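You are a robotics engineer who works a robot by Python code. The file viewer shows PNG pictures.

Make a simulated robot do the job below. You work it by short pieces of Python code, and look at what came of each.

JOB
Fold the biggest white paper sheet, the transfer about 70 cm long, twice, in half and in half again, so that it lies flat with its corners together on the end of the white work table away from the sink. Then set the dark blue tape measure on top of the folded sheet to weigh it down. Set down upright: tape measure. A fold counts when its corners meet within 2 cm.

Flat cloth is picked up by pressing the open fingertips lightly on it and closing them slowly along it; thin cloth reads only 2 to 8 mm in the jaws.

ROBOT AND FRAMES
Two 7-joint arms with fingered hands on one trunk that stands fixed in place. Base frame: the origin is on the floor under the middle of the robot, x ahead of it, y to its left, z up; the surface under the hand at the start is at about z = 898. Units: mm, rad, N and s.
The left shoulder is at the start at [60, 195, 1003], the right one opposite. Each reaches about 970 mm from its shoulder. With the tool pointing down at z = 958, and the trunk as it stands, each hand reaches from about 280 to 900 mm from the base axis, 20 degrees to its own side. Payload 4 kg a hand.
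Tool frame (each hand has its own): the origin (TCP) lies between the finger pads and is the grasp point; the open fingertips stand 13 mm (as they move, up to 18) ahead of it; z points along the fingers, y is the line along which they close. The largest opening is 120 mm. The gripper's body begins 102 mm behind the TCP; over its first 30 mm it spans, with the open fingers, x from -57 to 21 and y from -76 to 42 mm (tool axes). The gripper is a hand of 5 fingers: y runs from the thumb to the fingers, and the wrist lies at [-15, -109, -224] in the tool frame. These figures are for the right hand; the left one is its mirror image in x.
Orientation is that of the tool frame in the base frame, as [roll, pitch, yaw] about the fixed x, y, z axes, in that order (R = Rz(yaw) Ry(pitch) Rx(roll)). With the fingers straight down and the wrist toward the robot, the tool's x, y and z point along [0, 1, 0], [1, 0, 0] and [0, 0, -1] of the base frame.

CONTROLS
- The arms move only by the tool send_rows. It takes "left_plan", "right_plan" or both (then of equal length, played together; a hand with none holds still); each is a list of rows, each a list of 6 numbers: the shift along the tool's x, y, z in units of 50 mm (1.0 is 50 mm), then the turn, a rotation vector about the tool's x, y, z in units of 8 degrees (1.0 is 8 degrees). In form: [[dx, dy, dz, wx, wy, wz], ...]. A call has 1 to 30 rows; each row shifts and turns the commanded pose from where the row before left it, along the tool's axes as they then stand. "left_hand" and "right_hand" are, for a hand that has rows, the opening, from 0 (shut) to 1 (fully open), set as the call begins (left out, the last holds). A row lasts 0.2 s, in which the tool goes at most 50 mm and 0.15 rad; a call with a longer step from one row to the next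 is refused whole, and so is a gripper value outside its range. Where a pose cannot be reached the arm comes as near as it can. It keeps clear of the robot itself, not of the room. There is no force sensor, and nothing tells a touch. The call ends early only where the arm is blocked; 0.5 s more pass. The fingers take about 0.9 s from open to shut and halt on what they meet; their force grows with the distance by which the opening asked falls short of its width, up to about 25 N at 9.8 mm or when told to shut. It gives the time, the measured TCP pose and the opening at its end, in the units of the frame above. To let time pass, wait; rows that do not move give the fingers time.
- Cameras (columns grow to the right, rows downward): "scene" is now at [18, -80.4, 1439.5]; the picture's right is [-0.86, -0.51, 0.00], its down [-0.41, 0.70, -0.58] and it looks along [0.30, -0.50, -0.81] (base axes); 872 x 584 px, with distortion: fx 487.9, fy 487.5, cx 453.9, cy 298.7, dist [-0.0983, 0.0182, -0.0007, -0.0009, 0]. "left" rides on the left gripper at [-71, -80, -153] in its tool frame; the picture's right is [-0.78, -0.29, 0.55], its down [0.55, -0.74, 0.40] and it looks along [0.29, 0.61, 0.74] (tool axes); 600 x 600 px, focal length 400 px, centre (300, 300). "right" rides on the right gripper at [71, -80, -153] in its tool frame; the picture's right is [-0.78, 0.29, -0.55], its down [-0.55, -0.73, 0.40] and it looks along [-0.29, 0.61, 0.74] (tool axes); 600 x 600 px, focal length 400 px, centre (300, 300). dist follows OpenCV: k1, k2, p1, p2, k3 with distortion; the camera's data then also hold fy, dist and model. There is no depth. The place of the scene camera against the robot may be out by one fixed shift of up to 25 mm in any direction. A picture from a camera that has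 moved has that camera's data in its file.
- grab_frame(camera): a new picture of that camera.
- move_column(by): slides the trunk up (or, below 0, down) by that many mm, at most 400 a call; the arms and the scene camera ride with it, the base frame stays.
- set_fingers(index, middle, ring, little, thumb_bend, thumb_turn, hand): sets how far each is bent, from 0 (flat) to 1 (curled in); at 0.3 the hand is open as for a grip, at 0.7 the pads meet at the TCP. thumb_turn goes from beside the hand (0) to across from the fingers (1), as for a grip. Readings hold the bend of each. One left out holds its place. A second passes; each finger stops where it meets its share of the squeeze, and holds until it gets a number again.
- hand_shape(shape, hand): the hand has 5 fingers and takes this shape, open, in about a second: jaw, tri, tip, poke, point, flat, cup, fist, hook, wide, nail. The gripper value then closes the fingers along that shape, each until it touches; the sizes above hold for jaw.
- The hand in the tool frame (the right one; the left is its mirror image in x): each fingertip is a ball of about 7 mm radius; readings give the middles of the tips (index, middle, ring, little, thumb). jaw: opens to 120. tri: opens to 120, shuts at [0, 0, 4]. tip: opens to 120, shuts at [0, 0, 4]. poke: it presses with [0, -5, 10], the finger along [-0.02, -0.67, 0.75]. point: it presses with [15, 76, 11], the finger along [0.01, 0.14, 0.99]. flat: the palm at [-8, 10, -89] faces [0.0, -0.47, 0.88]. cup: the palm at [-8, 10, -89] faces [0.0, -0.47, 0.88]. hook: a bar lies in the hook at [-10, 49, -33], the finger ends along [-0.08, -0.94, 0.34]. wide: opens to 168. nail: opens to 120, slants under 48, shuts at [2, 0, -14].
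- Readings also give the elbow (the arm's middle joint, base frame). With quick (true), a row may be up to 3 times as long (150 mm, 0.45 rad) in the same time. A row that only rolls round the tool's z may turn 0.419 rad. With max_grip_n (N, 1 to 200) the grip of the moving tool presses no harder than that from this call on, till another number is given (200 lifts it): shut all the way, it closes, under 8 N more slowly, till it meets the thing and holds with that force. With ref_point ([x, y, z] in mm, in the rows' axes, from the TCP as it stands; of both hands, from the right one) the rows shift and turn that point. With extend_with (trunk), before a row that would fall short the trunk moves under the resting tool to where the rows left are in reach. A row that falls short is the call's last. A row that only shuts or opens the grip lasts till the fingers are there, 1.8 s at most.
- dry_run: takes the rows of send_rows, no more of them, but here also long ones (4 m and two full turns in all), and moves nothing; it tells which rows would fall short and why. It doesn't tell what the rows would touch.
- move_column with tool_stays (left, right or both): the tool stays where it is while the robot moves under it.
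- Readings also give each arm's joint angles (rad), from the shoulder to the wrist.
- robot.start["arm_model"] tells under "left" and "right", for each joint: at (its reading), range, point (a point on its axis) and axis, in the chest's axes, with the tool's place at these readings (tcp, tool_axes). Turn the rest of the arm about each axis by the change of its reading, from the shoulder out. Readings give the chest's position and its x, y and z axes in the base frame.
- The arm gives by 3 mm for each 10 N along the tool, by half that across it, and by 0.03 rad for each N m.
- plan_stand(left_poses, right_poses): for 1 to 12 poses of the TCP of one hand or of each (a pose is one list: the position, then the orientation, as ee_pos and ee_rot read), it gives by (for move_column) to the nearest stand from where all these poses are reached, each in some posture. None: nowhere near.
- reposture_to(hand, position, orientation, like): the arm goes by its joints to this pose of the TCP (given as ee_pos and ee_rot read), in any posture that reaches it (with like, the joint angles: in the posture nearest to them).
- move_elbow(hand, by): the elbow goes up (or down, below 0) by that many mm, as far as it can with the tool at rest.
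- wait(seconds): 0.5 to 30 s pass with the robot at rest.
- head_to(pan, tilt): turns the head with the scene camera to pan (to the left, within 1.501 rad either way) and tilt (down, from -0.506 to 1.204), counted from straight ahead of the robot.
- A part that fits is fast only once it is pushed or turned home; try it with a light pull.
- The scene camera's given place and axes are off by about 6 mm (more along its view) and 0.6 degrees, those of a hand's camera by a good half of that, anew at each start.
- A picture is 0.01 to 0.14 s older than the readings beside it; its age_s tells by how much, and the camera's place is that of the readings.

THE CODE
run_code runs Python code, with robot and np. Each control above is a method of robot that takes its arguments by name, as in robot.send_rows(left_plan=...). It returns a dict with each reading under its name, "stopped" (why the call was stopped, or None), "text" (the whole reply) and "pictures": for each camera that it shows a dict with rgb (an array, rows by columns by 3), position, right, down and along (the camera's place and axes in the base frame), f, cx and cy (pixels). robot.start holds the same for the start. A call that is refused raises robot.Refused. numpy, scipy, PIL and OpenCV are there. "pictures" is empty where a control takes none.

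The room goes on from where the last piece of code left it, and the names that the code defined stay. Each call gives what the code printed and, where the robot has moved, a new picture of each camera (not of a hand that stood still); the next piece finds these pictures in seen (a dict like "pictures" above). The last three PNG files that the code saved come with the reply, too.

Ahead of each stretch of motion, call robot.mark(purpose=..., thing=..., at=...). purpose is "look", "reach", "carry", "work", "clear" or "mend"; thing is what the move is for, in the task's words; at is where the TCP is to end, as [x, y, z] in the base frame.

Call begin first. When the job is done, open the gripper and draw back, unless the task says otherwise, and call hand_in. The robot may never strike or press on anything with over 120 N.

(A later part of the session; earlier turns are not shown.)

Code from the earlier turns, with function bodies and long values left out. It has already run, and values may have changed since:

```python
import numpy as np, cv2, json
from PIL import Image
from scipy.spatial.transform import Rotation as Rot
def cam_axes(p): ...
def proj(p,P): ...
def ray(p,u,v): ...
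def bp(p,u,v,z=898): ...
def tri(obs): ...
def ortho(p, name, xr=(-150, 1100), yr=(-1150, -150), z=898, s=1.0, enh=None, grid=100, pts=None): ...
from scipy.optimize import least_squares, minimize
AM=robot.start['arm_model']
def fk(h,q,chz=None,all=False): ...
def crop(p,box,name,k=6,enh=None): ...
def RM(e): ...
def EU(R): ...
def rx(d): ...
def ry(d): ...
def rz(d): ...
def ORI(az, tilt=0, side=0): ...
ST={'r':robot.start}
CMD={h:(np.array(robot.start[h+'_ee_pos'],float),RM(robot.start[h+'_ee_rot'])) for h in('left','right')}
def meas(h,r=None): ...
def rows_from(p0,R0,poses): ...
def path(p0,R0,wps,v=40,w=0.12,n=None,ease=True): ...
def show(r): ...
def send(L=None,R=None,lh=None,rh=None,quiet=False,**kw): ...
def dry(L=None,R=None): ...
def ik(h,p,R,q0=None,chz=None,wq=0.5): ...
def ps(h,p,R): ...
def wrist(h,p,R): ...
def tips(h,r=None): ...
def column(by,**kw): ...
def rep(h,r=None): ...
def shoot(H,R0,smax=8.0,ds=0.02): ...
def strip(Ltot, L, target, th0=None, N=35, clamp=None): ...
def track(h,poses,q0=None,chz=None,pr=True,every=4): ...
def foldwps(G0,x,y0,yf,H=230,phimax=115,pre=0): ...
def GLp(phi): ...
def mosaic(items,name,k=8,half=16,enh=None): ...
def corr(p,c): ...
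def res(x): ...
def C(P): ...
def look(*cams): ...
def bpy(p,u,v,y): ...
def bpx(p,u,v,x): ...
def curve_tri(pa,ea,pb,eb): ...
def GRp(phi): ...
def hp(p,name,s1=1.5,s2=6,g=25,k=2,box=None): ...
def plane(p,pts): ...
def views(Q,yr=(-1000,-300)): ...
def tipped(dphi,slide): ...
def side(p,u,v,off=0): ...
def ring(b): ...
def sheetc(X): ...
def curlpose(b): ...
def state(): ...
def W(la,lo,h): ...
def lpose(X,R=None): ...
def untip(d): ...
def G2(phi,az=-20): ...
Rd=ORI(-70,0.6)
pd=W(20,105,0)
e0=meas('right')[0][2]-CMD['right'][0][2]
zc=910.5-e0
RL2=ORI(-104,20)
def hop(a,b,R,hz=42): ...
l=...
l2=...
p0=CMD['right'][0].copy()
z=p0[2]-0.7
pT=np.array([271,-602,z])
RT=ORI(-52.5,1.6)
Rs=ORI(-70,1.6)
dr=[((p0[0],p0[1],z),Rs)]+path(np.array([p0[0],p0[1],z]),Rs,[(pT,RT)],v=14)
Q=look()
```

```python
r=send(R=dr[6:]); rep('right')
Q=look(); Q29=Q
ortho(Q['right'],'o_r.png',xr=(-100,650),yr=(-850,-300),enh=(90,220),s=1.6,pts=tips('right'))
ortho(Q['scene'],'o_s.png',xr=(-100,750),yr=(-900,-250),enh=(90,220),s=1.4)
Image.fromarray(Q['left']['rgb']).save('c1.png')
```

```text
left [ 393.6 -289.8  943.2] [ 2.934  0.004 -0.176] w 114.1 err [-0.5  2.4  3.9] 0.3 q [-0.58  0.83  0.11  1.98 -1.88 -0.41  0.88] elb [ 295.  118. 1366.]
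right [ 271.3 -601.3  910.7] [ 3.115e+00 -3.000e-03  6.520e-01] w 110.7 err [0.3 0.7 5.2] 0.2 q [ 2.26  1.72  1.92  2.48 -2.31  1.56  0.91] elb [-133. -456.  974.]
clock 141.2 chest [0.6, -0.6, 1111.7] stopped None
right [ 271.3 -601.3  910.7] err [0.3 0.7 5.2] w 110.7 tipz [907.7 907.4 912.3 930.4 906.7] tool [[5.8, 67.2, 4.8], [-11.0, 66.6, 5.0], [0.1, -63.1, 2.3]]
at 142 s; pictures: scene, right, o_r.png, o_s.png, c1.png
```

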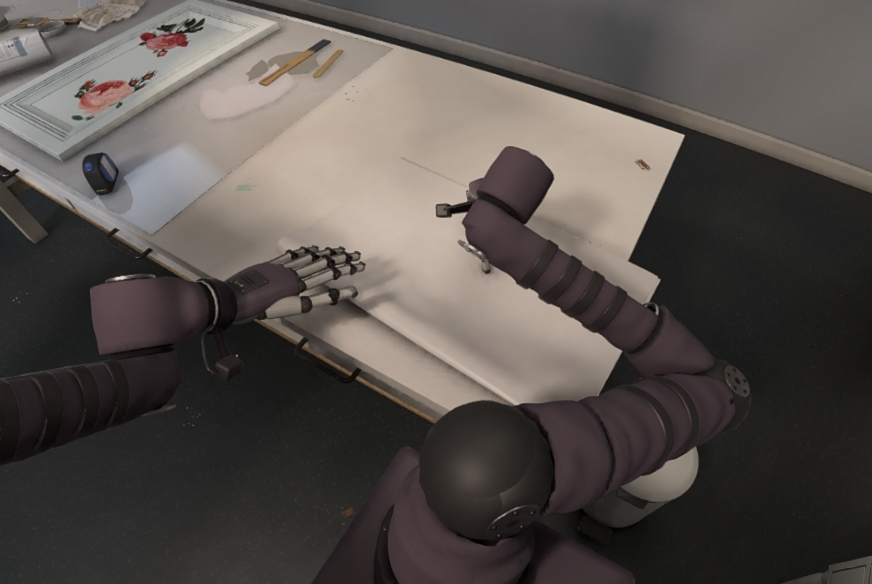

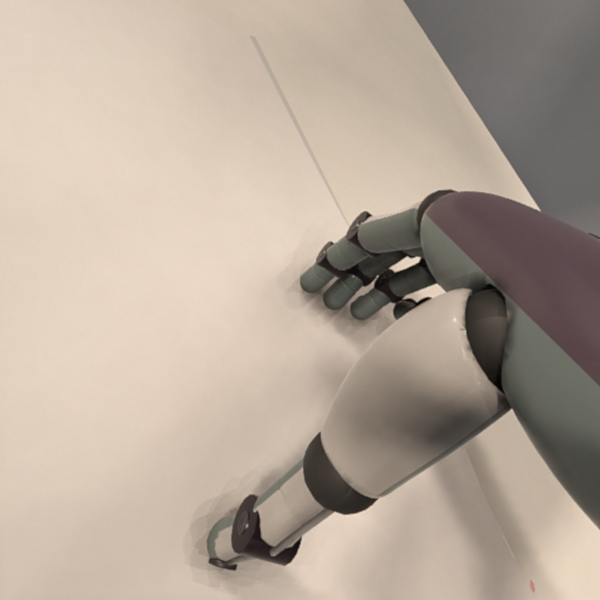

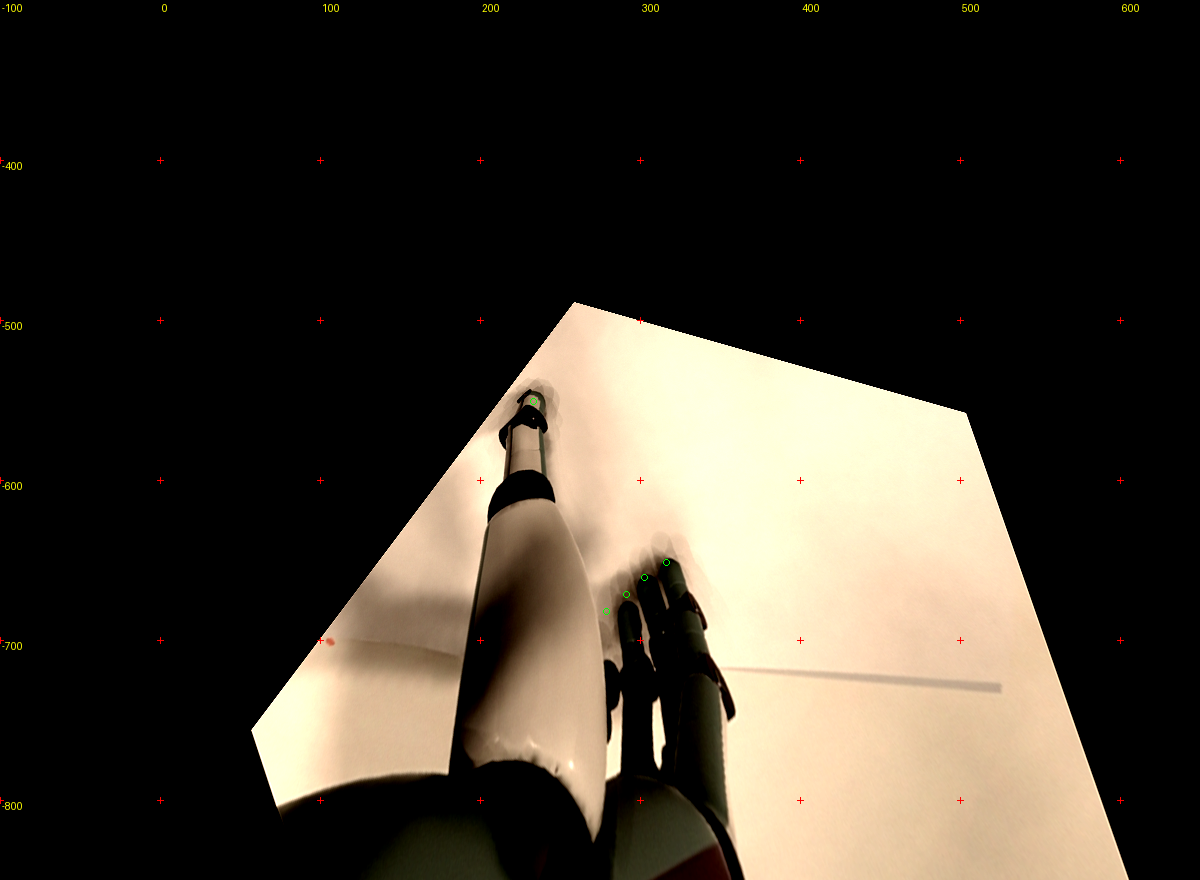

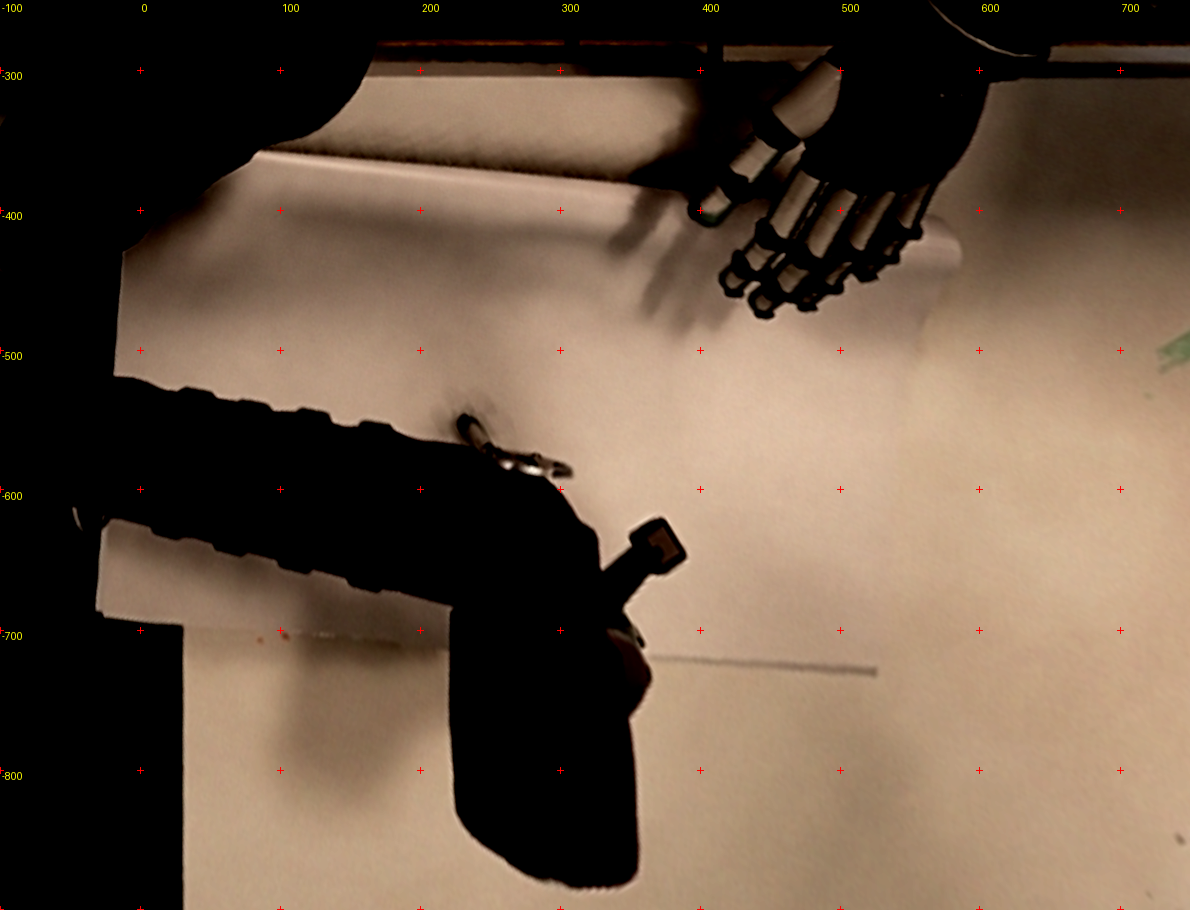

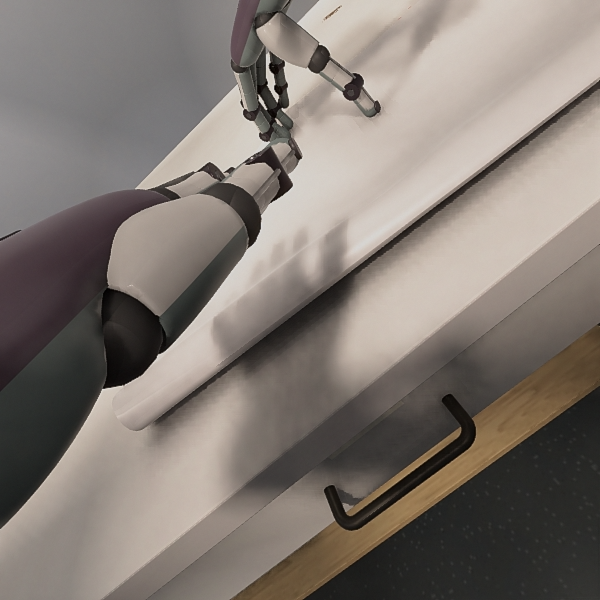

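```python
ang=-4.2; lat=rz(ang)@[1,0,0]; lon=rz(ang)@[0,1,0]; Dc=np.array([525.5,-732.5,898])
print('crease sil',[sheetc(bp(Q['left'],u,v,905)) for u,v in[(135,430),(300,305),(450,190),(599,75)]])
RL2=ORI(-94,20)
robot.mark(purpose='work',thing='first fold of the big white paper sheet',at=[float(x) for x in lpose(W(232,328,3),RL2)[0]])
l=path(*CMD['left'],[lpose(W(115,326,45),RL2)],v=30)+[lpose(W(115,326,h),RL2) for h in(30,17,8,3)]
l2=path(*l[-1],[lpose(W(125,326,38),RL2),lpose(W(232,328,45),RL2)],v=35)+[lpose(W(232,328,h),RL2) for h in(30,17,8,3)]
print(dry(L=l+l2))
r=send(L=l,quiet=True); rep('left')
r=send(L=l2,quiet=True); rep('left')
```

```text
crease sil [array([295.5, 324.2,   6. ]), array([120.5, 331. ,   6. ]), array([ -4.4, 334.8,   6. ]), array([-106.1,  337.3,    6. ])]
every row is in reach
left fingertips at the last pose, as now bent (base frame): [[479.0, -386.0, 903.0], [502.0, -400.0, 900.0], [524.0, -390.0, 902.0], [550.0, -364.0, 908.0], [448.0, -336.0, 914.0]]
left [ 381.5 -277.9  839.7] err [-0.4  2.4  4. ] w 114.1 tipz [905.6 905.3 905.1 910.  915.5] tool [[-12.8, 116.7, -27.0], [10.6, 129.3, -21.9], [-47.7, 75.4, -53.1]]
left [ 496.5 -285.1  841.1] err [-2.3  1.7  5.4] w 114.1 tipz [906.8 906.4 906.2 911.1 917. ] tool [[-12.8, 116.7, -27.0], [10.6, 129.3, -21.9], [-47.7, 75.4, -53.1]]
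at 147 s; pictures: scene, left
```

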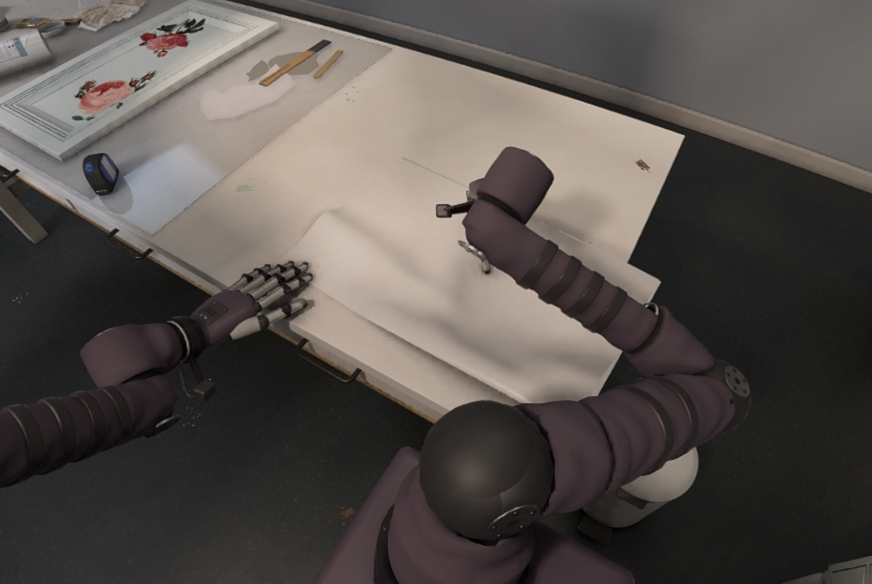

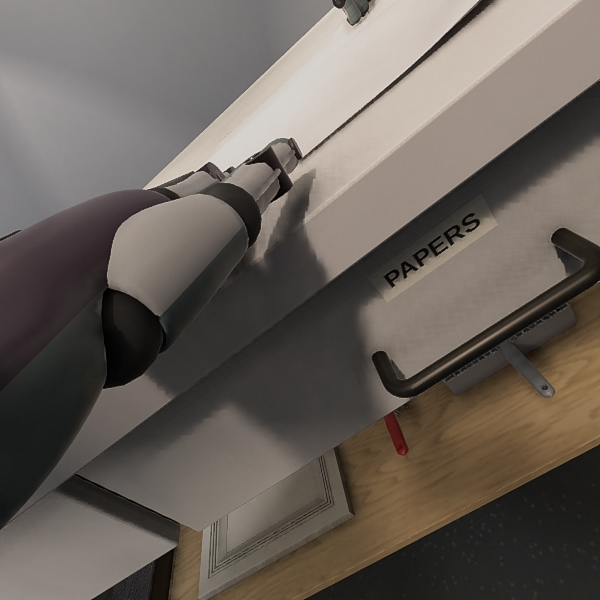

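```python
def allik(h,p,R,n=60,chz=None,seed=0):
    rng=np.random.default_rng(seed); lo,hi=np.array(AM[h]['range']).T; out=[]; chz=chz or ST['r']['chest position'][2]
    for _ in range(n):
        q,e=ik(h,np.array(p,float),R,rng.uniform(lo,hi),chz,wq=0.05)
        if e<1: out.append((q,fk(h,q,chz,True)[2][3],min((q-lo).min(),(hi-q).min())))
    return out
def G2(phi,az=0,sa=-4.2): return rz(sa)@ry(phi)@ORI(az,90)
def PP(u,h,lo=185): return W(u,lo,h)
keys=[('now',*CMD['right']),('pre',PP(-350,5),G2(22)),('grip',PP(-258,-5),G2(20)),('k1',PP(-225,110),G2(45)),('k2',PP(-130,215),G2(70)),('k3',PP(0,250),G2(95)),('k4',PP(150,190),G2(125)),('end',PP(250,35),G2(140))]
for n,p,R in keys:
    s=allik('right',p,R,40); w=wrist('right',p,R)
    print(n,np.round(p),'wrist',w.round(),'d',np.linalg.norm(w-[60,-194,1112]).round())
    s=[x for x in s if x[1][2]>1000 and x[1][1]<-170]; s.sort(key=lambda x:-x[2])
    for q,e,m in s[:5]: print('    ',q.round(2),'elb',e.round(),'margin %.2f'%m)
```

```text
now [ 271. -602.  906.] wrist [ 189. -520. 1126.] d 351.0
     [ 1.19  0.05 -0.01  2.14  1.77  0.09 -2.09] elb [  80. -363. 1425.] margin 0.43
     [ 1.28  0.05  0.08  2.14  1.78  0.09 -2.1 ] elb [  78. -364. 1425.] margin 0.43
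     [ 1.35  0.05  0.15  2.14  1.78  0.09 -2.11] elb [  77. -364. 1424.] margin 0.42
     [-0.68 -1.01 -1.33  2.14  1.28 -0.88 -2.21] elb [-147. -461. 1223.] margin 0.42
     [-0.1   1.18 -1.88  2.15  1.96  1.15 -1.48] elb [ 383. -248. 1249.] margin 0.41
pre [ -89. -502.  904.] wrist [-338. -499.  887.] d 550.0
     [-0.04 -1.35 -2.23  1.68 -2.74 -1.76  0.56] elb [-288. -253. 1151.] margin 0.12
     [-0.01 -1.43 -1.85  1.52  0.4   1.74 -2.17] elb [-290. -245. 1137.] margin 0.04
     [-0.01 -1.44 -1.84  1.52  0.39  1.73 -2.16] elb [-291. -244. 1136.] margin 0.03
     [-0.01 -1.44 -1.84  1.52  0.39  1.73 -2.16] elb [-291. -244. 1136.] margin 0.03
     [-0.01 -1.44 -1.84  1.52  0.39  1.73 -2.16] elb [-291. -244. 1136.] margin 0.03
grip [   2. -509.  894.] wrist [-246. -505.  868.] d 500.0
     [-0.09 -1.36 -2.22  1.89 -2.71 -1.54  0.48] elb [-286. -268. 1141.] margin 0.10
     [-0.07 -1.44 -1.86  1.72  0.43  1.53 -2.27] elb [-288. -262. 1128.] margin 0.03
     [-0.07 -1.44 -1.86  1.72  0.43  1.53 -2.27] elb [-288. -262. 1128.] margin 0.03
     [-0.07 -1.44 -1.86  1.72  0.43  1.53 -2.27] elb [-288. -262. 1128.] margin 0.03
     [-0.07 -1.44 -1.86  1.72  0.43  1.53 -2.27] elb [-288. -262. 1128.] margin 0.03
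k1 [  35. -511. 1009.] wrist [-201. -509. 1090.] d 409.0
     [ 0.23 -0.88 -1.56  2.03  0.6   1.3  -2.18] elb [-214. -247. 1333.] margin 0.53
     [ 0.24 -0.93 -1.53  2.04  0.56  1.27 -2.14] elb [-223. -238. 1324.] margin 0.53
     [ 0.24 -0.94 -1.52  2.04  0.56  1.27 -2.14] elb [-224. -237. 1322.] margin 0.53
     [ 0.13 -0.54 -2.11  2.27 -2.39 -1.5   0.37] elb [-141. -301. 1386.] margin 0.29
     [ 0.25 -1.2  -1.35  2.08  0.32  1.16 -1.88] elb [-264. -197. 1258.] margin 0.27
k2 [ 130. -518. 1114.] wrist [ -50. -520. 1287.] d 386.0
     [ 1.63 -0.35 -0.18  2.06  1.01  1.44 -2.07] elb [  58. -232. 1466.] margin 0.51
     [ 0.91 -0.54 -0.62  2.09  0.74  1.17 -1.82] elb [ -53. -202. 1450.] margin 0.47
     [ 0.53 -0.8  -0.71  2.15  0.39  0.98 -1.49] elb [-153. -194. 1398.] margin 0.41
     [ 1.85 -0.33 -0.01  2.05  1.06  1.5  -2.11] elb [  81. -241. 1465.] margin 0.40
     [ 0.29 -1.04 -0.69  2.22  0.02  0.91 -1.11] elb [-225. -206. 1325.] margin 0.34
k3 [ 260. -527. 1149.] wrist [ 170. -536. 1382.] d 449.0
     [ 1.05 -0.4   0.12  1.94  0.33  0.99 -1.06] elb [  12. -224. 1464.] margin 0.62
     [ 0.57 -0.45 -0.19  1.99  0.06  0.93 -0.81] elb [ -45. -254. 1447.] margin 0.57
     [ 0.38 -0.49 -0.3   2.02 -0.07  0.93 -0.7 ] elb [ -69. -269. 1436.] margin 0.55
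     [ 0.33 -0.5  -0.33  2.03 -0.11  0.93 -0.66] elb [ -76. -275. 1431.] margin 0.54
     [ 0.13 -0.57 -0.43  2.06 -0.26  0.94 -0.53] elb [-102. -297. 1412.] margin 0.51
k4 [ 409. -538. 1089.] wrist [ 447. -556. 1335.] d 575.0
     [ 0.04  0.25 -0.51  1.52 -0.18  1.2  -0.42] elb [ 176. -331. 1419.] margin 0.81
     [ 0.18  0.22 -0.35  1.53 -0.23  1.2  -0.38] elb [ 168. -340. 1418.] margin 0.81
     [ 0.23  0.22 -0.28  1.54 -0.25  1.2  -0.37] elb [ 165. -343. 1418.] margin 0.80
     [ 0.3   0.21 -0.2   1.54 -0.27  1.2  -0.35] elb [ 162. -347. 1417.] margin 0.80
     [ 0.38  0.21 -0.11  1.54 -0.29  1.21 -0.33] elb [ 159. -351. 1416.] margin 0.80
end [ 509. -546.  934.] wrist [ 609. -568. 1161.] d 666.0
     [ 0.4   0.84 -0.12  1.01 -0.32  1.36 -0.29] elb [ 322. -373. 1270.] margin 0.65
     [ 0.41  0.83 -0.08  1.02 -0.35  1.36 -0.27] elb [ 320. -377. 1270.] margin 0.64
     [ 0.21  0.93 -0.55  0.93  0.03  1.37 -0.46] elb [ 351. -335. 1258.] margin 0.63
     [ 0.54  0.81  0.16  1.06 -0.52  1.39 -0.18] elb [ 305. -398. 1268.] margin 0.62
     [ 0.74  0.84  0.54  1.11 -0.78  1.46 -0.06] elb [ 281. -433. 1253.] margin 0.55
at 147 s; pictures: none, as the robot has not moved
```

```python
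lo_,hi_=np.array(AM['right']['range']).T
def ikm(h,p,R,q0,chz=None,wm=6.0):
    lo,hi=np.array(AM[h]['range']).T; chz=chz or ST['r']['chest position'][2]
    def f(q):
        P,Rt=fk(h,q,chz); m=np.minimum(q-lo,hi-q)
        return np.r_[P-p,200*Rot.from_matrix(R.T@Rt).as_rotvec(),wm*np.maximum(0,0.6-m)**2,0.1*(q-q0)]
    s=least_squares(f,np.clip(q0,lo+.01,hi-.01),bounds=(lo,hi)); q=s.x
    return q,np.linalg.norm(s.fun[:6]),min((q-lo).min(),(hi-q).min()),fk(h,q,chz,True)[2][3]
qa=np.array([-0.07,-1.44,-1.86,1.72,0.43,1.53,-2.27])
for chz in(1112,1000):
  for az in(-25,0,15):
    for phi in(20,32,45):
        q,e,m,el=ikm('right',PP(-258,-5),G2(phi,az),qa,chz); q2,e2,m2,el2=ikm('right',PP(-315,10),G2(phi,az),q,chz)
        print(chz,az,phi,q.round(2),'e %.1f m %.2f'%(e,m),el.round(),'| pre m %.2f e %.1f'%(m2,e2))
```

```text
1112 -25 20 [ 0.01 -1.3  -2.11  1.91  0.77  1.44 -2.83] e 0.0 m 0.17 [-285. -247. 1174.] | pre m 0.22 e 0.0
1112 -25 32 [ 0.14 -1.25 -1.97  2.02  0.67  1.23 -2.78] e 0.0 m 0.22 [-281. -217. 1208.] | pre m 0.27 e 0.0
1112 -25 45 [ 0.25 -1.19 -1.82  2.14  0.56  1.01 -2.72] e 0.0 m 0.28 [-270. -193. 1243.] | pre m 0.33 e 0.0
1112 0 20 [-0.24 -1.18 -2.17  1.68  0.69  1.68 -2.52] e 0.0 m 0.29 [-258. -335. 1182.] | pre m 0.22 e 0.0
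1112 0 32 [-0.17 -1.06 -2.11  1.78  0.64  1.52 -2.5 ] e 0.0 m 0.41 [-247. -327. 1230.] | pre m 0.37 e 0.0
1112 0 45 [-0.08 -0.93 -2.    1.89  0.58  1.33 -2.45] e 0.0 m 0.53 [-230. -315. 1278.] | pre m 0.52 e 0.0
1112 15 20 [-0.34 -1.22 -2.11  1.55  0.57  1.79 -2.3 ] e 0.0 m 0.22 [-248. -364. 1161.] | pre m 0.11 e 0.1
1112 15 32 [-0.29 -1.09 -2.08  1.65  0.53  1.64 -2.26] e 0.0 m 0.36 [-239. -359. 1209.] | pre m 0.25 e 0.0
1112 15 45 [-0.23 -0.95 -2.03  1.75  0.47  1.48 -2.2 ] e 0.0 m 0.51 [-222. -353. 1257.] | pre m 0.41 e 0.0
1000 -25 20 [ 0.25 -1.12 -1.88  2.08  0.88  1.43 -2.68] e 0.0 m 0.32 [-262. -202. 1150.] | pre m 0.39 e 0.0
1000 -25 32 [ 0.37 -1.07 -1.72  2.14  0.79  1.27 -2.63] e 0.0 m 0.38 [-245. -177. 1181.] | pre m 0.44 e 0.0
1000 -25 45 [ 0.5  -1.   -1.54  2.2   0.71  1.13 -2.57] e 0.0 m 0.36 [-218. -159. 1217.] | pre m 0.49 e 0.0
1000 0 20 [ 0.03 -1.07 -1.87  1.85  0.73  1.64 -2.32] e 0.0 m 0.37 [-256. -274. 1140.] | pre m 0.27 e 0.0
1000 0 32 [ 0.12 -0.97 -1.77  1.9   0.67  1.52 -2.27] e 0.0 m 0.48 [-237. -262. 1182.] | pre m 0.38 e 0.0
1000 0 45 [ 0.24 -0.89 -1.61  1.97  0.57  1.38 -2.18] e 0.0 m 0.57 [-217. -242. 1216.] | pre m 0.50 e 0.0
1000 15 20 [-0.09 -1.14 -1.8   1.72  0.61  1.74 -2.07] e 0.0 m 0.27 [-260. -303. 1108.] | pre m 0.16 e 0.0
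1000 15 32 [-0.01 -1.04 -1.72  1.77  0.54  1.63 -2.01] e 0.0 m 0.38 [-247. -292. 1148.] | pre m 0.26 e 0.0
1000 15 45 [ 0.07 -0.94 -1.62  1.84  0.45  1.51 -1.92] e 0.0 m 0.50 [-229. -281. 1187.] | pre m 0.37 e 0.0
at 147 s; pictures: none, as the robot has not moved
```

```python
qn=np.array(ST['r']['right_joint angles'])
pl=CMD['right'][0]+[-10,-15,110]; Rl=CMD['right'][1]
ql,e=ik('right',pl,Rl,qn,1112); print('lift',ql.round(2),e,fk('right',ql,1112,True)[2][3].round())
def jsim(qa,qb,n=9):
    for t in np.linspace(0,1,n):
        q=qa+(qb-qa)*t; P,R,pts=fk('right',q,1112,True); cam=P+R@[71,-80,-153]
        print('  %.2f tcp'%t,P.round(),'z',R[:,2].round(1),'elb',pts[3].round(),'wr',pts[5].round(),'cam',cam.round())
for name,p,R,q0 in[('pre',PP(-335,25),G2(32),[-0.17,-1.06,-2.11,1.78,0.64,1.52,-2.5]),('k1',PP(-300,110),G2(45),[0.23,-0.88,-1.56,2.03,0.6,1.3,-2.18]),('k2',PP(-130,200),G2(70),[0.9,-0.54,-0.62,2.09,0.74,1.17,-1.82])]:
    qb,e,m,el=ikm('right',p,R,np.array(q0)); print(name,qb.round(2),e,m); jsim(ql,qb)
a=path(*CMD['right'],[(pl,Rl),(PP(-200,170),G2(62)),(PP(-335,25),G2(32)),(PP(-258,-5),G2(30))],v=48,w=.14)
print(dry(R=a))
```

```text
lift [ 2.2   1.56  2.22  2.4  -2.02  1.67  0.88] 0.0009107887331423822 [-123. -487. 1033.]
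pre [-0.05 -1.1  -2.03  1.64  0.56  1.68 -2.36] 0.010143111634833177 0.32721635245680525
  0.00 tcp [ 261. -617. 1015.] z [ 0. -0. -1.] elb [-123. -487. 1033.] wr [ 179. -535. 1236.] cam [ 266. -507. 1166.]
  0.12 tcp [ 288. -514.  881.] z [-0.6 -0.1 -0.8] elb [ -18. -540. 1116.] wr [ 347. -493. 1122.] cam [ 330. -419. 1036.]
  0.25 tcp [ 197. -513.  858.] z [-0.9 -0.3 -0.3] elb [  75. -534. 1210.] wr [ 384. -479. 1019.] cam [ 296. -415.  982.]
  0.38 tcp [ 105. -559.  948.] z [-1.  -0.3  0.1] elb [ 126. -483. 1307.] wr [ 344. -547. 1018.] cam [ 253. -478. 1030.]
  0.50 tcp [  30. -564. 1071.] z [-1.   0.   0.1] elb [ 118. -404. 1392.] wr [ 261. -628. 1140.] cam [ 193. -537. 1157.]
  0.62 tcp [ -40. -525. 1134.] z [-0.9  0.3 -0.3] elb [  46. -325. 1441.] wr [ 111. -649. 1288.] cam [  68. -542. 1285.]
  0.75 tcp [ -84. -491. 1112.] z [-0.4  0.4 -0.8] elb [ -68. -272. 1433.] wr [ -96. -617. 1326.] cam [-109. -507. 1296.]
  0.88 tcp [ -91. -491. 1038.] z [ 0.4  0.2 -0.9] elb [-186. -263. 1359.] wr [-271. -570. 1192.] cam [-237. -467. 1153.]
  1.00 tcp [ -74. -503.  922.] z [ 0.8 -0.1 -0.5] elb [-261. -289. 1231.] wr [-322. -500.  949.] cam [-241. -420.  935.]
k1 [ 0.25 -0.92 -1.65  1.88  0.53  1.48 -2.16] 0.00015473841485118508 0.5315553698621922
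  0.00 tcp [ 261. -617. 1015.] z [ 0. -0. -1.] elb [-123. -487. 1033.] wr [ 179. -535. 1236.] cam [ 266. -507. 1166.]
  0.12 tcp [ 291. -510.  887.] z [-0.6 -0.1 -0.8] elb [ -31. -537. 1111.] wr [ 334. -493. 1132.] cam [ 325. -417. 1046.]
  0.25 tcp [ 204. -488.  846.] z [-0.9 -0.3 -0.4] elb [  54. -538. 1197.] wr [ 373. -468. 1028.] cam [ 292. -399.  985.]
  0.38 tcp [ 106. -519.  904.] z [-1.  -0.3 -0. ] elb [ 109. -498. 1287.] wr [ 337. -515.  999.] cam [ 244. -446. 1006.]
  0.50 tcp [  32. -531. 1005.] z [-1.  -0.   0.1] elb [ 119. -430. 1370.] wr [ 264. -590. 1074.] cam [ 192. -503. 1097.]
  0.62 tcp [ -20. -503. 1073.] z [-0.9  0.3 -0.2] elb [  76. -350. 1430.] wr [ 151. -626. 1205.] cam [ 104. -522. 1211.]
  0.75 tcp [ -45. -473. 1081.] z [-0.6  0.4 -0.7] elb [ -13. -281. 1448.] wr [  -8. -606. 1289.] cam [ -27. -495. 1266.]
  0.88 tcp [ -42. -475. 1056.] z [ 0.1  0.3 -1. ] elb [-125. -241. 1412.] wr [-175. -558. 1249.] cam [-150. -454. 1207.]
  1.00 tcp [ -39. -506. 1007.] z [ 0.7 -0.1 -0.7] elb [-224. -236. 1321.] wr [-275. -503. 1089.] cam [-199. -423. 1059.]
k2 [ 1.23 -0.39 -0.47  2.09  0.91  1.3  -2.01] 0.0006885607452245139 0.474100446770096
  0.00 tcp [ 261. -617. 1015.] z [ 0. -0. -1.] elb [-123. -487. 1033.] wr [ 179. -535. 1236.] cam [ 266. -507. 1166.]
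  0.12 tcp [ 277. -518.  911.] z [-0.5  0.  -0.9] elb [ -73. -522. 1098.] wr [ 290. -516. 1160.] cam [ 300. -436. 1077.]
  0.25 tcp [ 208. -454.  857.] z [-0.8 -0.  -0.6] elb [ -22. -535. 1166.] wr [ 331. -496. 1070.] cam [ 275. -406. 1025.]
  0.38 tcp [ 120. -424.  865.] z [-1.   0.  -0.3] elb [  23. -525. 1234.] wr [ 310. -502. 1006.] cam [ 234. -416. 1012.]
  0.50 tcp [  58. -402.  909.] z [-1.   0.2 -0.1] elb [  58. -494. 1301.] wr [ 251. -535.  994.] cam [ 190. -446. 1033.]
  0.62 tcp [  41. -381.  952.] z [-0.9  0.5 -0.2] elb [  76. -444. 1363.] wr [ 178. -570. 1038.] cam [ 141. -470. 1082.]
  0.75 tcp [  66. -381.  978.] z [-0.6  0.7 -0.5] elb [  74. -379. 1414.] wr [ 104. -583. 1119.] cam [  91. -471. 1140.]
  0.88 tcp [ 111. -430. 1012.] z [-0.1  0.5 -0.9] elb [  51. -304. 1449.] wr [  30. -565. 1205.] cam [  46. -452. 1185.]
  1.00 tcp [ 130. -518. 1097.] z [ 0.3 -0.  -0.9] elb [   9. -225. 1462.] wr [ -49. -520. 1270.] cam [   8. -438. 1214.]
right hand would fall short: row 7, 8, 9, 10, 11, 12, 13, 14, 15, 16, 17, 18 (row 7: joint 1, 3 at its end (1 is at the shoulder); short by 8.0 mm and 0.035 rad; another posture of the arm reaches the last pose; with extend_with the robot looks for a place from which the rows are in reach)
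right fingertips at the last pose, as now bent (base frame): [[42.0, -505.0, 953.0], [40.0, -522.0, 953.0], [35.0, -538.0, 956.0], [19.0, -553.0, 966.0], [-29.0, -504.0, 839.0]]
at 150 s; pictures: scene, right
```

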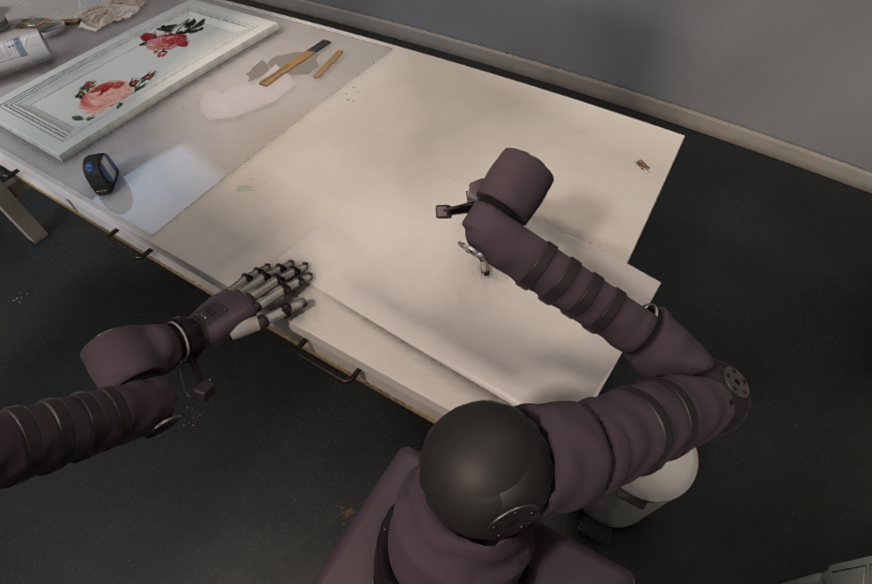

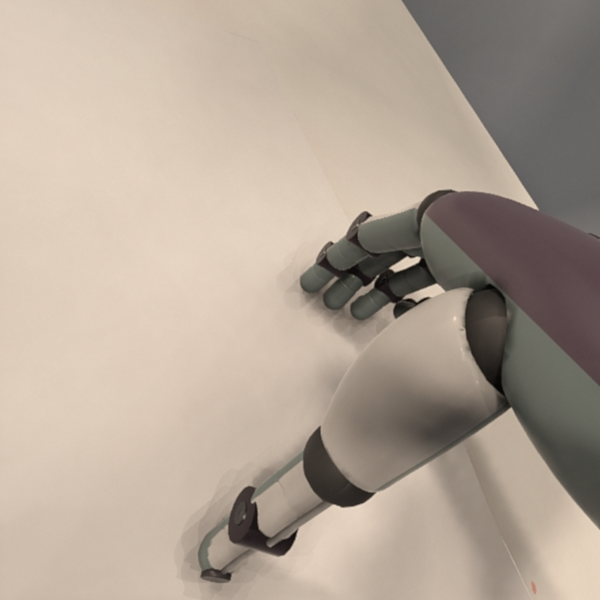

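```python
for h in AM: print(h,np.round(AM[h]['range'],2).tolist(), np.round(AM[h]['point']).tolist(),np.round(AM[h]['axis'],2).tolist(),AM[h]['at'])
Q=look()
Image.fromarray(Q['scene']['rgb']).save('a.png')
Image.fromarray(Q['right']['rgb']).save('b.png')
ortho(Q['scene'],'c.png',xr=(-150,1100),yr=(-1150,-200),s=1.0,enh=(80,220))
```

```text
left [[-2.25, 2.25], [-1.47, 2.06], [-2.57, 2.57], [0.03, 2.57], [-2.86, 2.86], [-2.01, 2.01], [-3.0, 3.0]] [[59.0, 139.0, -156.0], [59.0, 196.0, 0.0], [71.0, 151.0, 95.0], [135.0, 36.0, 307.0], [244.0, -11.0, 318.0], [491.0, -20.0, 284.0], [533.0, -20.0, 229.0]] [[-0.0, 0.34, 0.94], [0.99, 0.16, -0.06], [-0.12, 0.42, -0.9], [0.34, 0.87, 0.37], [-0.94, 0.28, 0.21], [0.33, 0.91, 0.25], [-0.6, 0.0, 0.8]] [-1.40447, 0.80058, -1.10322, 1.52507, 0.12863, 0.75224, 0.42342]
right [[-2.25, 2.25], [-1.47, 2.06], [-2.57, 2.57], [0.03, 2.57], [-2.86, 2.86], [-2.01, 2.01], [-3.0, 3.0]] [[59.0, -136.0, -156.0], [59.0, -193.0, 1.0], [44.0, -224.0, 101.0], [46.0, -310.0, 335.0], [141.0, -365.0, 381.0], [337.0, -519.0, 386.0], [379.0, -519.0, 331.0]] [[0.0, 0.34, -0.94], [0.35, 0.88, 0.32], [-0.14, -0.29, 0.95], [0.35, 0.88, 0.32], [0.91, -0.4, 0.1], [0.36, 0.89, 0.27], [0.6, -0.0, -0.8]] [0.35657, -0.14364, -0.00489, 1.48685, -0.05027, 1.07704, -0.47246]
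at 150 s; pictures: a.png, b.png, c.png
```

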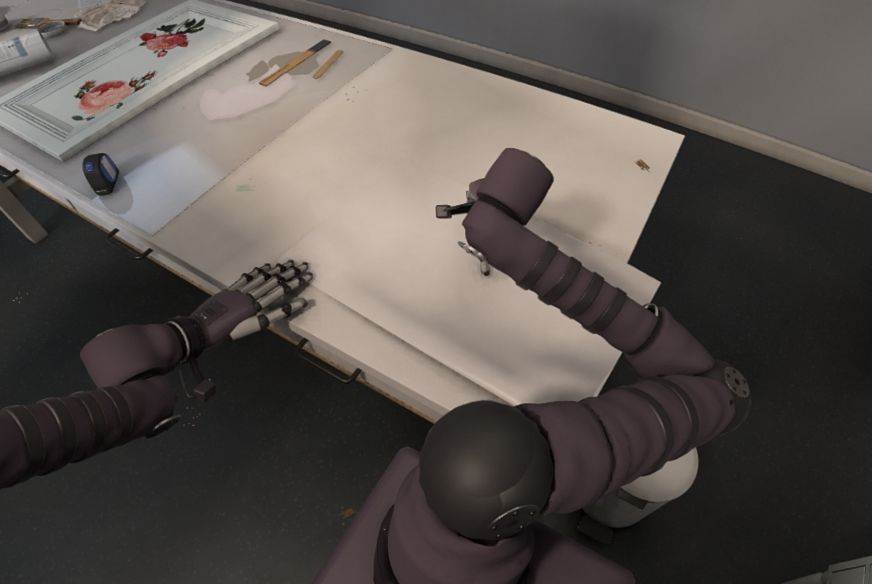

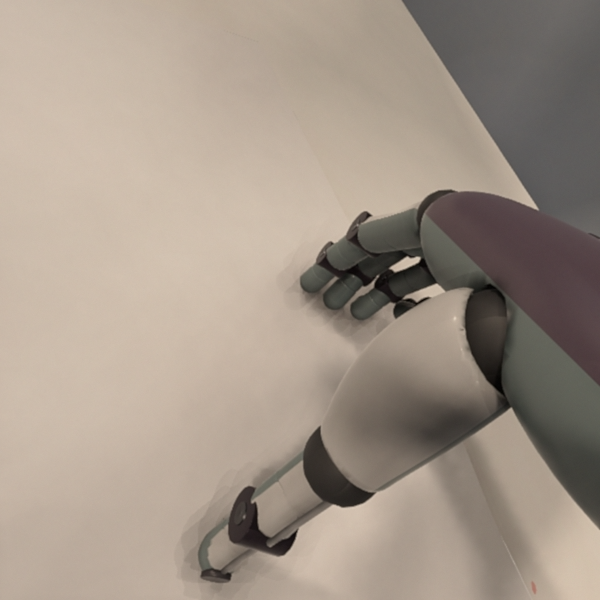

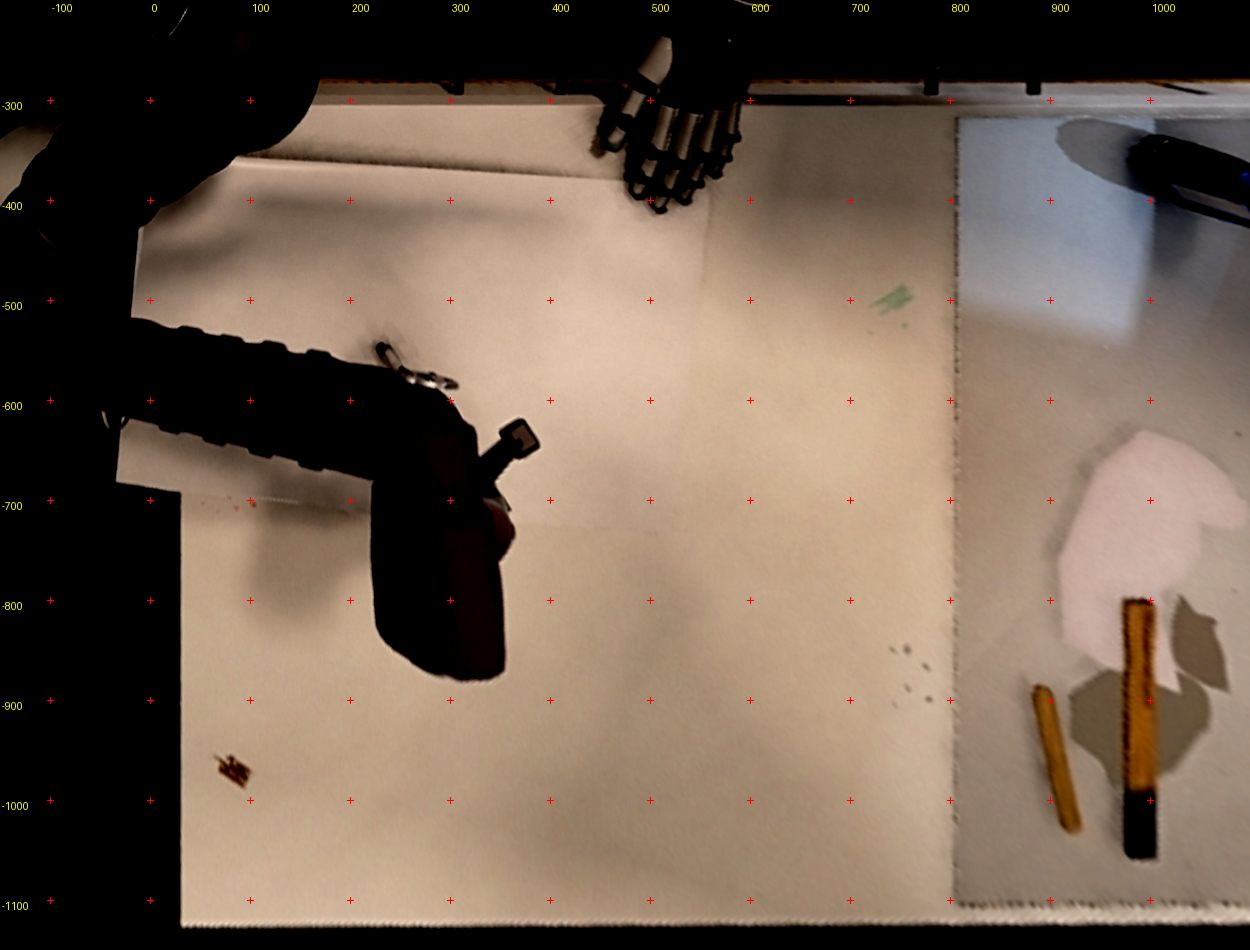

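```python
lo_,hi_=np.array(AM['right']['range']).T
def fam(p,R,chz,n=150):
    S=allik('right',p,R,n=n,chz=chz)
    d={}
    for q,e,m in S:
        k=(int(np.sign(q[1])),int(np.sign(q[5])),int(np.sign(q[2])))
        q2,er,m2,el=ikm('right',p,R,q,chz)
        k=(int(np.sign(q2[1])),int(np.sign(q2[5])),int(np.sign(q2[2])))
        if er<1.5 and (k not in d or d[k][0]<m2): d[k]=(m2,q2,el)
    for k,v in d.items(): print('   ',k,'m %.2f'%v[0],v[1].round(2),'elb',v[2].round())
for chz in (1112,1165,1000):
  for az in (0,-20,-35):
    print(chz,az)
    fam(PP(-258,-5),G2(32,az),chz,n=40)
```

```text
1112 0
    (-1, 1, -1) m 0.41 [-0.17 -1.06 -2.11  1.78  0.64  1.52 -2.5 ] elb [-247. -327. 1230.]
    (-1, -1, -1) m 0.25 [-0.11 -1.09 -2.32  2.   -2.61 -1.47  0.36] elb [-260. -301. 1222.]
1112 -20
    (-1, 1, -1) m 0.27 [ 0.08 -1.19 -2.    1.97  0.67  1.29 -2.73] elb [-276. -242. 1217.]
    (-1, -1, -1) m 0.27 [ 0.08 -1.15 -2.3   2.21 -2.49 -1.29  0.05] elb [-273. -238. 1226.]
1112 -35
    (-1, 1, -1) m 0.09 [ 0.24 -1.37 -1.94  2.1   0.66  1.11 -2.9 ] elb [-287. -166. 1181.]
    (-1, -1, -1) m 0.21 [ 0.17 -1.21 -2.33  2.35 -2.36 -1.21 -0.25] elb [-279. -202. 1217.]
1165 0
    (-1, 1, -1) m 0.31 [-0.26 -1.16 -2.19  1.7   0.6   1.51 -2.56] elb [-253. -344. 1240.]
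    (1, -1, -1) m 0.03 [ 2.16  0.89 -0.21  1.97 -2.19 -1.98 -0.21] elb [-112. -489. 1262.]
    (1, 1, 1) m 0.04 [ 2.22  0.92  0.03  1.63  1.11  1.96 -2.95] elb [-122. -485. 1253.]
    (-1, -1, -1) m 0.17 [-0.2  -1.2  -2.39  1.9  -2.64 -1.45  0.31] elb [-267. -314. 1230.]
1165 -20
    (-1, 1, -1) m 0.19 [-0.03 -1.28 -2.1   1.88  0.64  1.29 -2.8 ] elb [-282. -263. 1229.]
    (1, -1, -1) m 0.01 [ 2.19  0.9  -0.24  2.17 -2.03 -2.   -0.53] elb [-121. -484. 1262.]
    (-1, -1, -1) m 0.18 [-0.03 -1.25 -2.39  2.11 -2.51 -1.29 -0.01] elb [-283. -256. 1234.]
1165 -35
    (-1, 1, -1) m 0.02 [-0.19 -1.13 -2.45  1.95  1.01  1.46  2.98] elb [-261. -318. 1250.]
    (-1, -1, -1) m 0.14 [ 0.05 -1.3  -2.42  2.25 -2.37 -1.23 -0.32] elb [-288. -223. 1226.]
1000 0
    (-1, 1, -1) m 0.49 [ 0.12 -0.97 -1.77  1.9   0.67  1.52 -2.27] elb [-238. -261. 1181.]
    (-1, -1, -1) m 0.36 [ 0.09 -0.85 -2.13  2.14 -2.51 -1.58  0.45] elb [-220. -274. 1203.]
1000 -20
    (-1, 1, -1) m 0.43 [ 0.32 -1.02 -1.74  2.09  0.78  1.34 -2.57] elb [-241. -199. 1189.]
    (-1, -1, -1) m 0.22 [ 0.34 -0.99 -2.02  2.35 -2.43 -1.33  0.23] elb [-237. -190. 1194.]
1000 -35
    (-1, 1, -1) m 0.25 [ 0.46 -1.19 -1.69  2.24  0.8   1.15 -2.75] elb [-251. -131. 1158.]
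    (-1, -1, -1) m 0.06 [ 0.47 -1.09 -2.01  2.51 -2.35 -1.19 -0.02] elb [-241. -137. 1178.]
at 150 s; pictures: none, as the robot has not moved
```

```python
chz=1113.8
qc=np.array(ST['r']['right_joint angles'])
def seg_eval(qa,qb,n=21,chz=1113.8):
    Ps=[];low=[];el=[]
    for t in np.linspace(0,1,n):
        P,R,pts=fk('right',qa+(qb-qa)*t,chz,True); Ps.append(P)
        hp=P+np.array([[6,75,12],[-50,75,-10],[0,-72,8],[71,-80,-153],[90,-100,-170]])@R.T
        allp=np.vstack([hp,pts[5]-[0,0,55],pts[3]-[0,0,55]])
        over=(allp[:,0]>-20)&(allp[:,1]<-250)
        low.append(allp[over,2].min() if over.any() else 2000); el.append(pts[3])
    Ps=np.array(Ps); a,b=Ps[0],Ps[-1]; d=b-a; t=np.clip((Ps-a)@d/max(d@d,1e-6),0,1)
    dev=np.linalg.norm(Ps-(a+t[:,None]*d),axis=1).max()
    return dev,min(a[2],b[2])-Ps[:,2].min(),min(low),np.linalg.norm(np.diff(Ps,axis=0),axis=1).sum()
# self-motion at lifted pose
p0,R0=CMD['right']
for dz in (110,):
    q,e=ik('right',p0+[0,0,dz],R0,qc,chz); print(q.round(2),e,fk('right',q,chz,True)[2][3].round())
    S=allik('right',p0+[0,0,dz],R0,n=120,chz=chz)
    S.sort(key=lambda s:(np.sign(s[0][5]),np.sign(s[0][1]),s[0][2]))
    for s in S[::2]: print(s[0].round(2),s[1].round(),'%.2f'%s[2])
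```

```text
[ 2.18  1.56  2.2   2.43 -2.03  1.69  0.93] 0.0008829117066859705 [-117. -491. 1035.]
[-0.3  -0.61 -1.11  2.08  1.87 -0.61 -2.49] [-110. -379. 1364.] 0.49
[-0.5  -0.85 -1.08  2.07  1.65 -0.89 -2.4 ] [-146. -420. 1293.] 0.50
[-0.03 -0.41 -1.04  2.11  2.2  -0.37 -2.72] [ -64. -341. 1412.] 0.28
[-0.7  -1.14 -1.    2.07  1.45 -1.22 -2.41] [-158. -462. 1193.] 0.33
[ 0.17 -0.33 -0.94  2.15  2.48 -0.26 -2.97] [ -39. -323. 1429.] 0.03
[-0.84 -1.33 -0.91  2.08  1.33 -1.44 -2.46] [-144. -484. 1120.] 0.13
[ 0.75 -0.26 -0.45  2.4  -2.36 -0.02  1.96] [   6. -288. 1452.] 0.16
[ 1.4  -0.26  0.32  2.44 -1.13 -0.04  0.95] [  61. -260. 1462.] 0.13
[ 1.59 -0.28  0.45  2.45 -1.32 -0.12  1.13] [  77. -253. 1463.] 0.12
[ 2.13 -0.41  0.85  2.45 -1.42 -0.36  1.29] [ 146. -228. 1456.] 0.12
[-1.14  0.36 -2.38  2.45 -1.41 -0.29  1.26] [ 124. -235. 1460.] 0.12
[-0.09  1.38 -2.13  2.44 -1.19 -1.52  1.59] [ 403. -223. 1195.] 0.13
[-0.22  1.2  -2.09  2.44 -1.26 -1.31  1.53] [ 381. -207. 1263.] 0.12
[-0.33  1.06 -2.07  2.45 -1.3  -1.14  1.48] [ 352. -199. 1314.] 0.12
[ 2.22  1.44  2.3   2.08  1.25 -1.57 -2.5 ] [-128. -493. 1079.] 0.03
[ 2.22  1.44  2.3   2.08  1.25 -1.57 -2.5 ] [-128. -493. 1079.] 0.03
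[ 1.96  1.73  2.54  2.1   0.99 -1.92 -2.68] [ -53. -500.  976.] 0.03
[-0.58 -1.04 -1.07  2.45 -1.83  1.09  1.12] [-170. -438. 1230.] 0.12
[-0.35 -0.75 -1.06  2.45 -1.76  0.75  1.2 ] [-142. -389. 1331.] 0.12
[-0.74 -1.27 -1.04  2.44 -1.9   1.35  1.05] [-164. -468. 1146.] 0.12
[-0.86 -1.44 -0.99  2.44 -1.96  1.55  0.99] [-142. -484. 1081.] 0.03
[ 0.27 -0.35 -0.73  2.45 -1.74  0.24  1.36] [ -40. -310. 1434.] 0.12
[ 0.41 -0.32 -0.63  2.45 -1.77  0.17  1.41] [ -24. -301. 1441.] 0.12
[ 0.44 -0.31 -0.61  2.45 -1.78  0.16  1.42] [ -21. -299. 1443.] 0.12
[ 0.55 -0.29 -0.53  2.45 -1.83  0.11  1.47] [ -11. -294. 1447.] 0.12
[ 0.75 -0.27 -0.42  2.42 -2.14  0.01  1.77] [   5. -287. 1452.] 0.14
[ 1.45 -0.25  0.47  2.33 -0.28  0.08  0.18] [  70. -261. 1462.] 0.24
[ 1.62 -0.26  0.63  2.25  0.11  0.13 -0.19] [  84. -259. 1462.] 0.31
[ 1.68 -0.26  0.67  2.23  0.22  0.15 -0.3 ] [  89. -257. 1461.] 0.34
[ 1.87 -0.29  0.81  2.17  0.52  0.22 -0.59] [ 108. -253. 1460.] 0.38
[ 2.22 -0.39  1.01  2.11  0.96  0.38 -0.98] [ 156. -239. 1452.] 0.03
[ 2.22 -0.39  1.01  2.11  0.96  0.38 -0.98] [ 156. -239. 1452.] 0.03
[-1.21  0.3  -2.29  2.16  0.61  0.24 -0.67] [ 115. -251. 1459.] 0.28
[-1.08  0.34 -2.21  2.13  0.77  0.3  -0.82] [ 131. -246. 1457.] 0.36
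[-1.02  0.35 -2.18  2.12  0.84  0.32 -0.88] [ 139. -244. 1456.] 0.39
[-0.28  1.04 -2.11  2.07  1.64  1.13 -1.29] [ 350. -214. 1316.] 0.46
[ 2.22  1.51  2.18  2.44 -2.    1.63  0.96] [-128. -488. 1053.] 0.03
at 150 s; pictures: none, as the robot has not moved
```

```python
from scipy.optimize import minimize
import time
qg=np.array([-0.17,-1.06,-2.11,1.78,0.64,1.52,-2.5])
Ppre,Rpre=PP(-335,25),G2(32)
qpre,er,m,el=ikm('right',Ppre,Rpre,qg,chz); print(qpre.round(2),er,m,el.round())
qa,_=ik('right',p0+[0,0,110],R0,qc,chz)
print(seg_eval(qa,qpre)); jsim(qa,qpre)
def dist(qx,qy):
    P1,R1=fk('right',qx,chz);P2,R2=fk('right',qy,chz)
    return np.linalg.norm(P1-P2)+150*Rot.from_matrix(R1.T@R2).magnitude()
def pen(qx,qy):
    d,s,l,L=seg_eval(qx,qy,11); return L+5*max(0,d-170)+5*max(0,s-30)+5*max(0,985-l)
def cost2(x):
    return pen(qa,x)+pen(x,qpre)+30*np.abs(x-qa).max()+30*np.abs(x-qpre).max()
t0=time.time(); best=[]
rng=np.random.default_rng(0)
for k in range(3):
    x0=(qa+qpre)/2+rng.normal(0,.4,7)*(k>0)
    s=minimize(cost2,np.clip(x0,lo_+.1,hi_-.1),bounds=list(zip(lo_+.1,hi_-.1)),method='SLSQP',options={'maxiter':25,'eps':1e-3})
    print(s.fun,s.x.round(2),np.round(seg_eval(qa,s.x)),np.round(seg_eval(s.x,qpre)),time.time()-t0); best.append((s.fun,s.x))
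```

```text
[-0.05 -1.1  -2.03  1.64  0.56  1.68 -2.36] 0.010143111634833177 0.32721635245680525 [-261. -289. 1233.]
(np.float64(200.7487819885787), np.float64(69.76601677420126), np.float64(781.6335552132417), np.float64(919.4765771135816))
  0.00 tcp [ 271. -602. 1014.] z [ 0. -0. -1.] elb [-117. -491. 1033.] wr [ 189. -520. 1234.] cam [ 276. -492. 1164.]
  0.12 tcp [ 289. -503.  880.] z [-0.6 -0.1 -0.8] elb [ -12. -541. 1117.] wr [ 350. -477. 1120.] cam [ 332. -405. 1033.]
  0.25 tcp [ 195. -507.  860.] z [-0.9 -0.3 -0.2] elb [  79. -534. 1211.] wr [ 384. -467. 1017.] cam [ 295. -405.  980.]
  0.38 tcp [ 104. -555.  952.] z [-1.  -0.3  0.1] elb [ 128. -482. 1308.] wr [ 344. -539. 1016.] cam [ 252. -471. 1028.]
  0.50 tcp [  28. -559. 1074.] z [-1.   0.   0.1] elb [ 118. -403. 1392.] wr [ 261. -623. 1137.] cam [ 194. -532. 1156.]
  0.62 tcp [ -41. -520. 1134.] z [-0.9  0.3 -0.3] elb [  46. -324. 1442.] wr [ 111. -647. 1285.] cam [  69. -540. 1283.]
  0.75 tcp [ -84. -487. 1110.] z [-0.4  0.4 -0.8] elb [ -69. -273. 1433.] wr [ -96. -617. 1323.] cam [-108. -506. 1295.]
  0.88 tcp [ -90. -489. 1038.] z [ 0.4  0.2 -0.9] elb [-186. -263. 1358.] wr [-270. -570. 1190.] cam [-236. -467. 1152.]
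  1.00 tcp [ -74. -503.  922.] z [ 0.8 -0.1 -0.5] elb [-261. -289. 1231.] wr [-322. -500.  949.] cam [-241. -420.  935.]
834.6845609276779 [ 2.15  0.42  2.09  2.47 -0.88  1.9  -1.43] [ 11.   0. 985. 152.] [ 161.    0. 1009.  491.] 0.9365553855895996
828.0074598938616 [ 2.14  0.53  2.07  2.31 -0.95  1.81 -0.14] [ 15.   0. 985. 162.] [173.   0. 990. 512.] 3.737715721130371
817.7818400068714 [ 2.15  0.48  2.06  2.4  -0.99  1.79 -0.37] [ 15.   0. 985. 156.] [171.   0. 986. 503.] 6.375535011291504
at 150 s; pictures: none, as the robot has not moved
```

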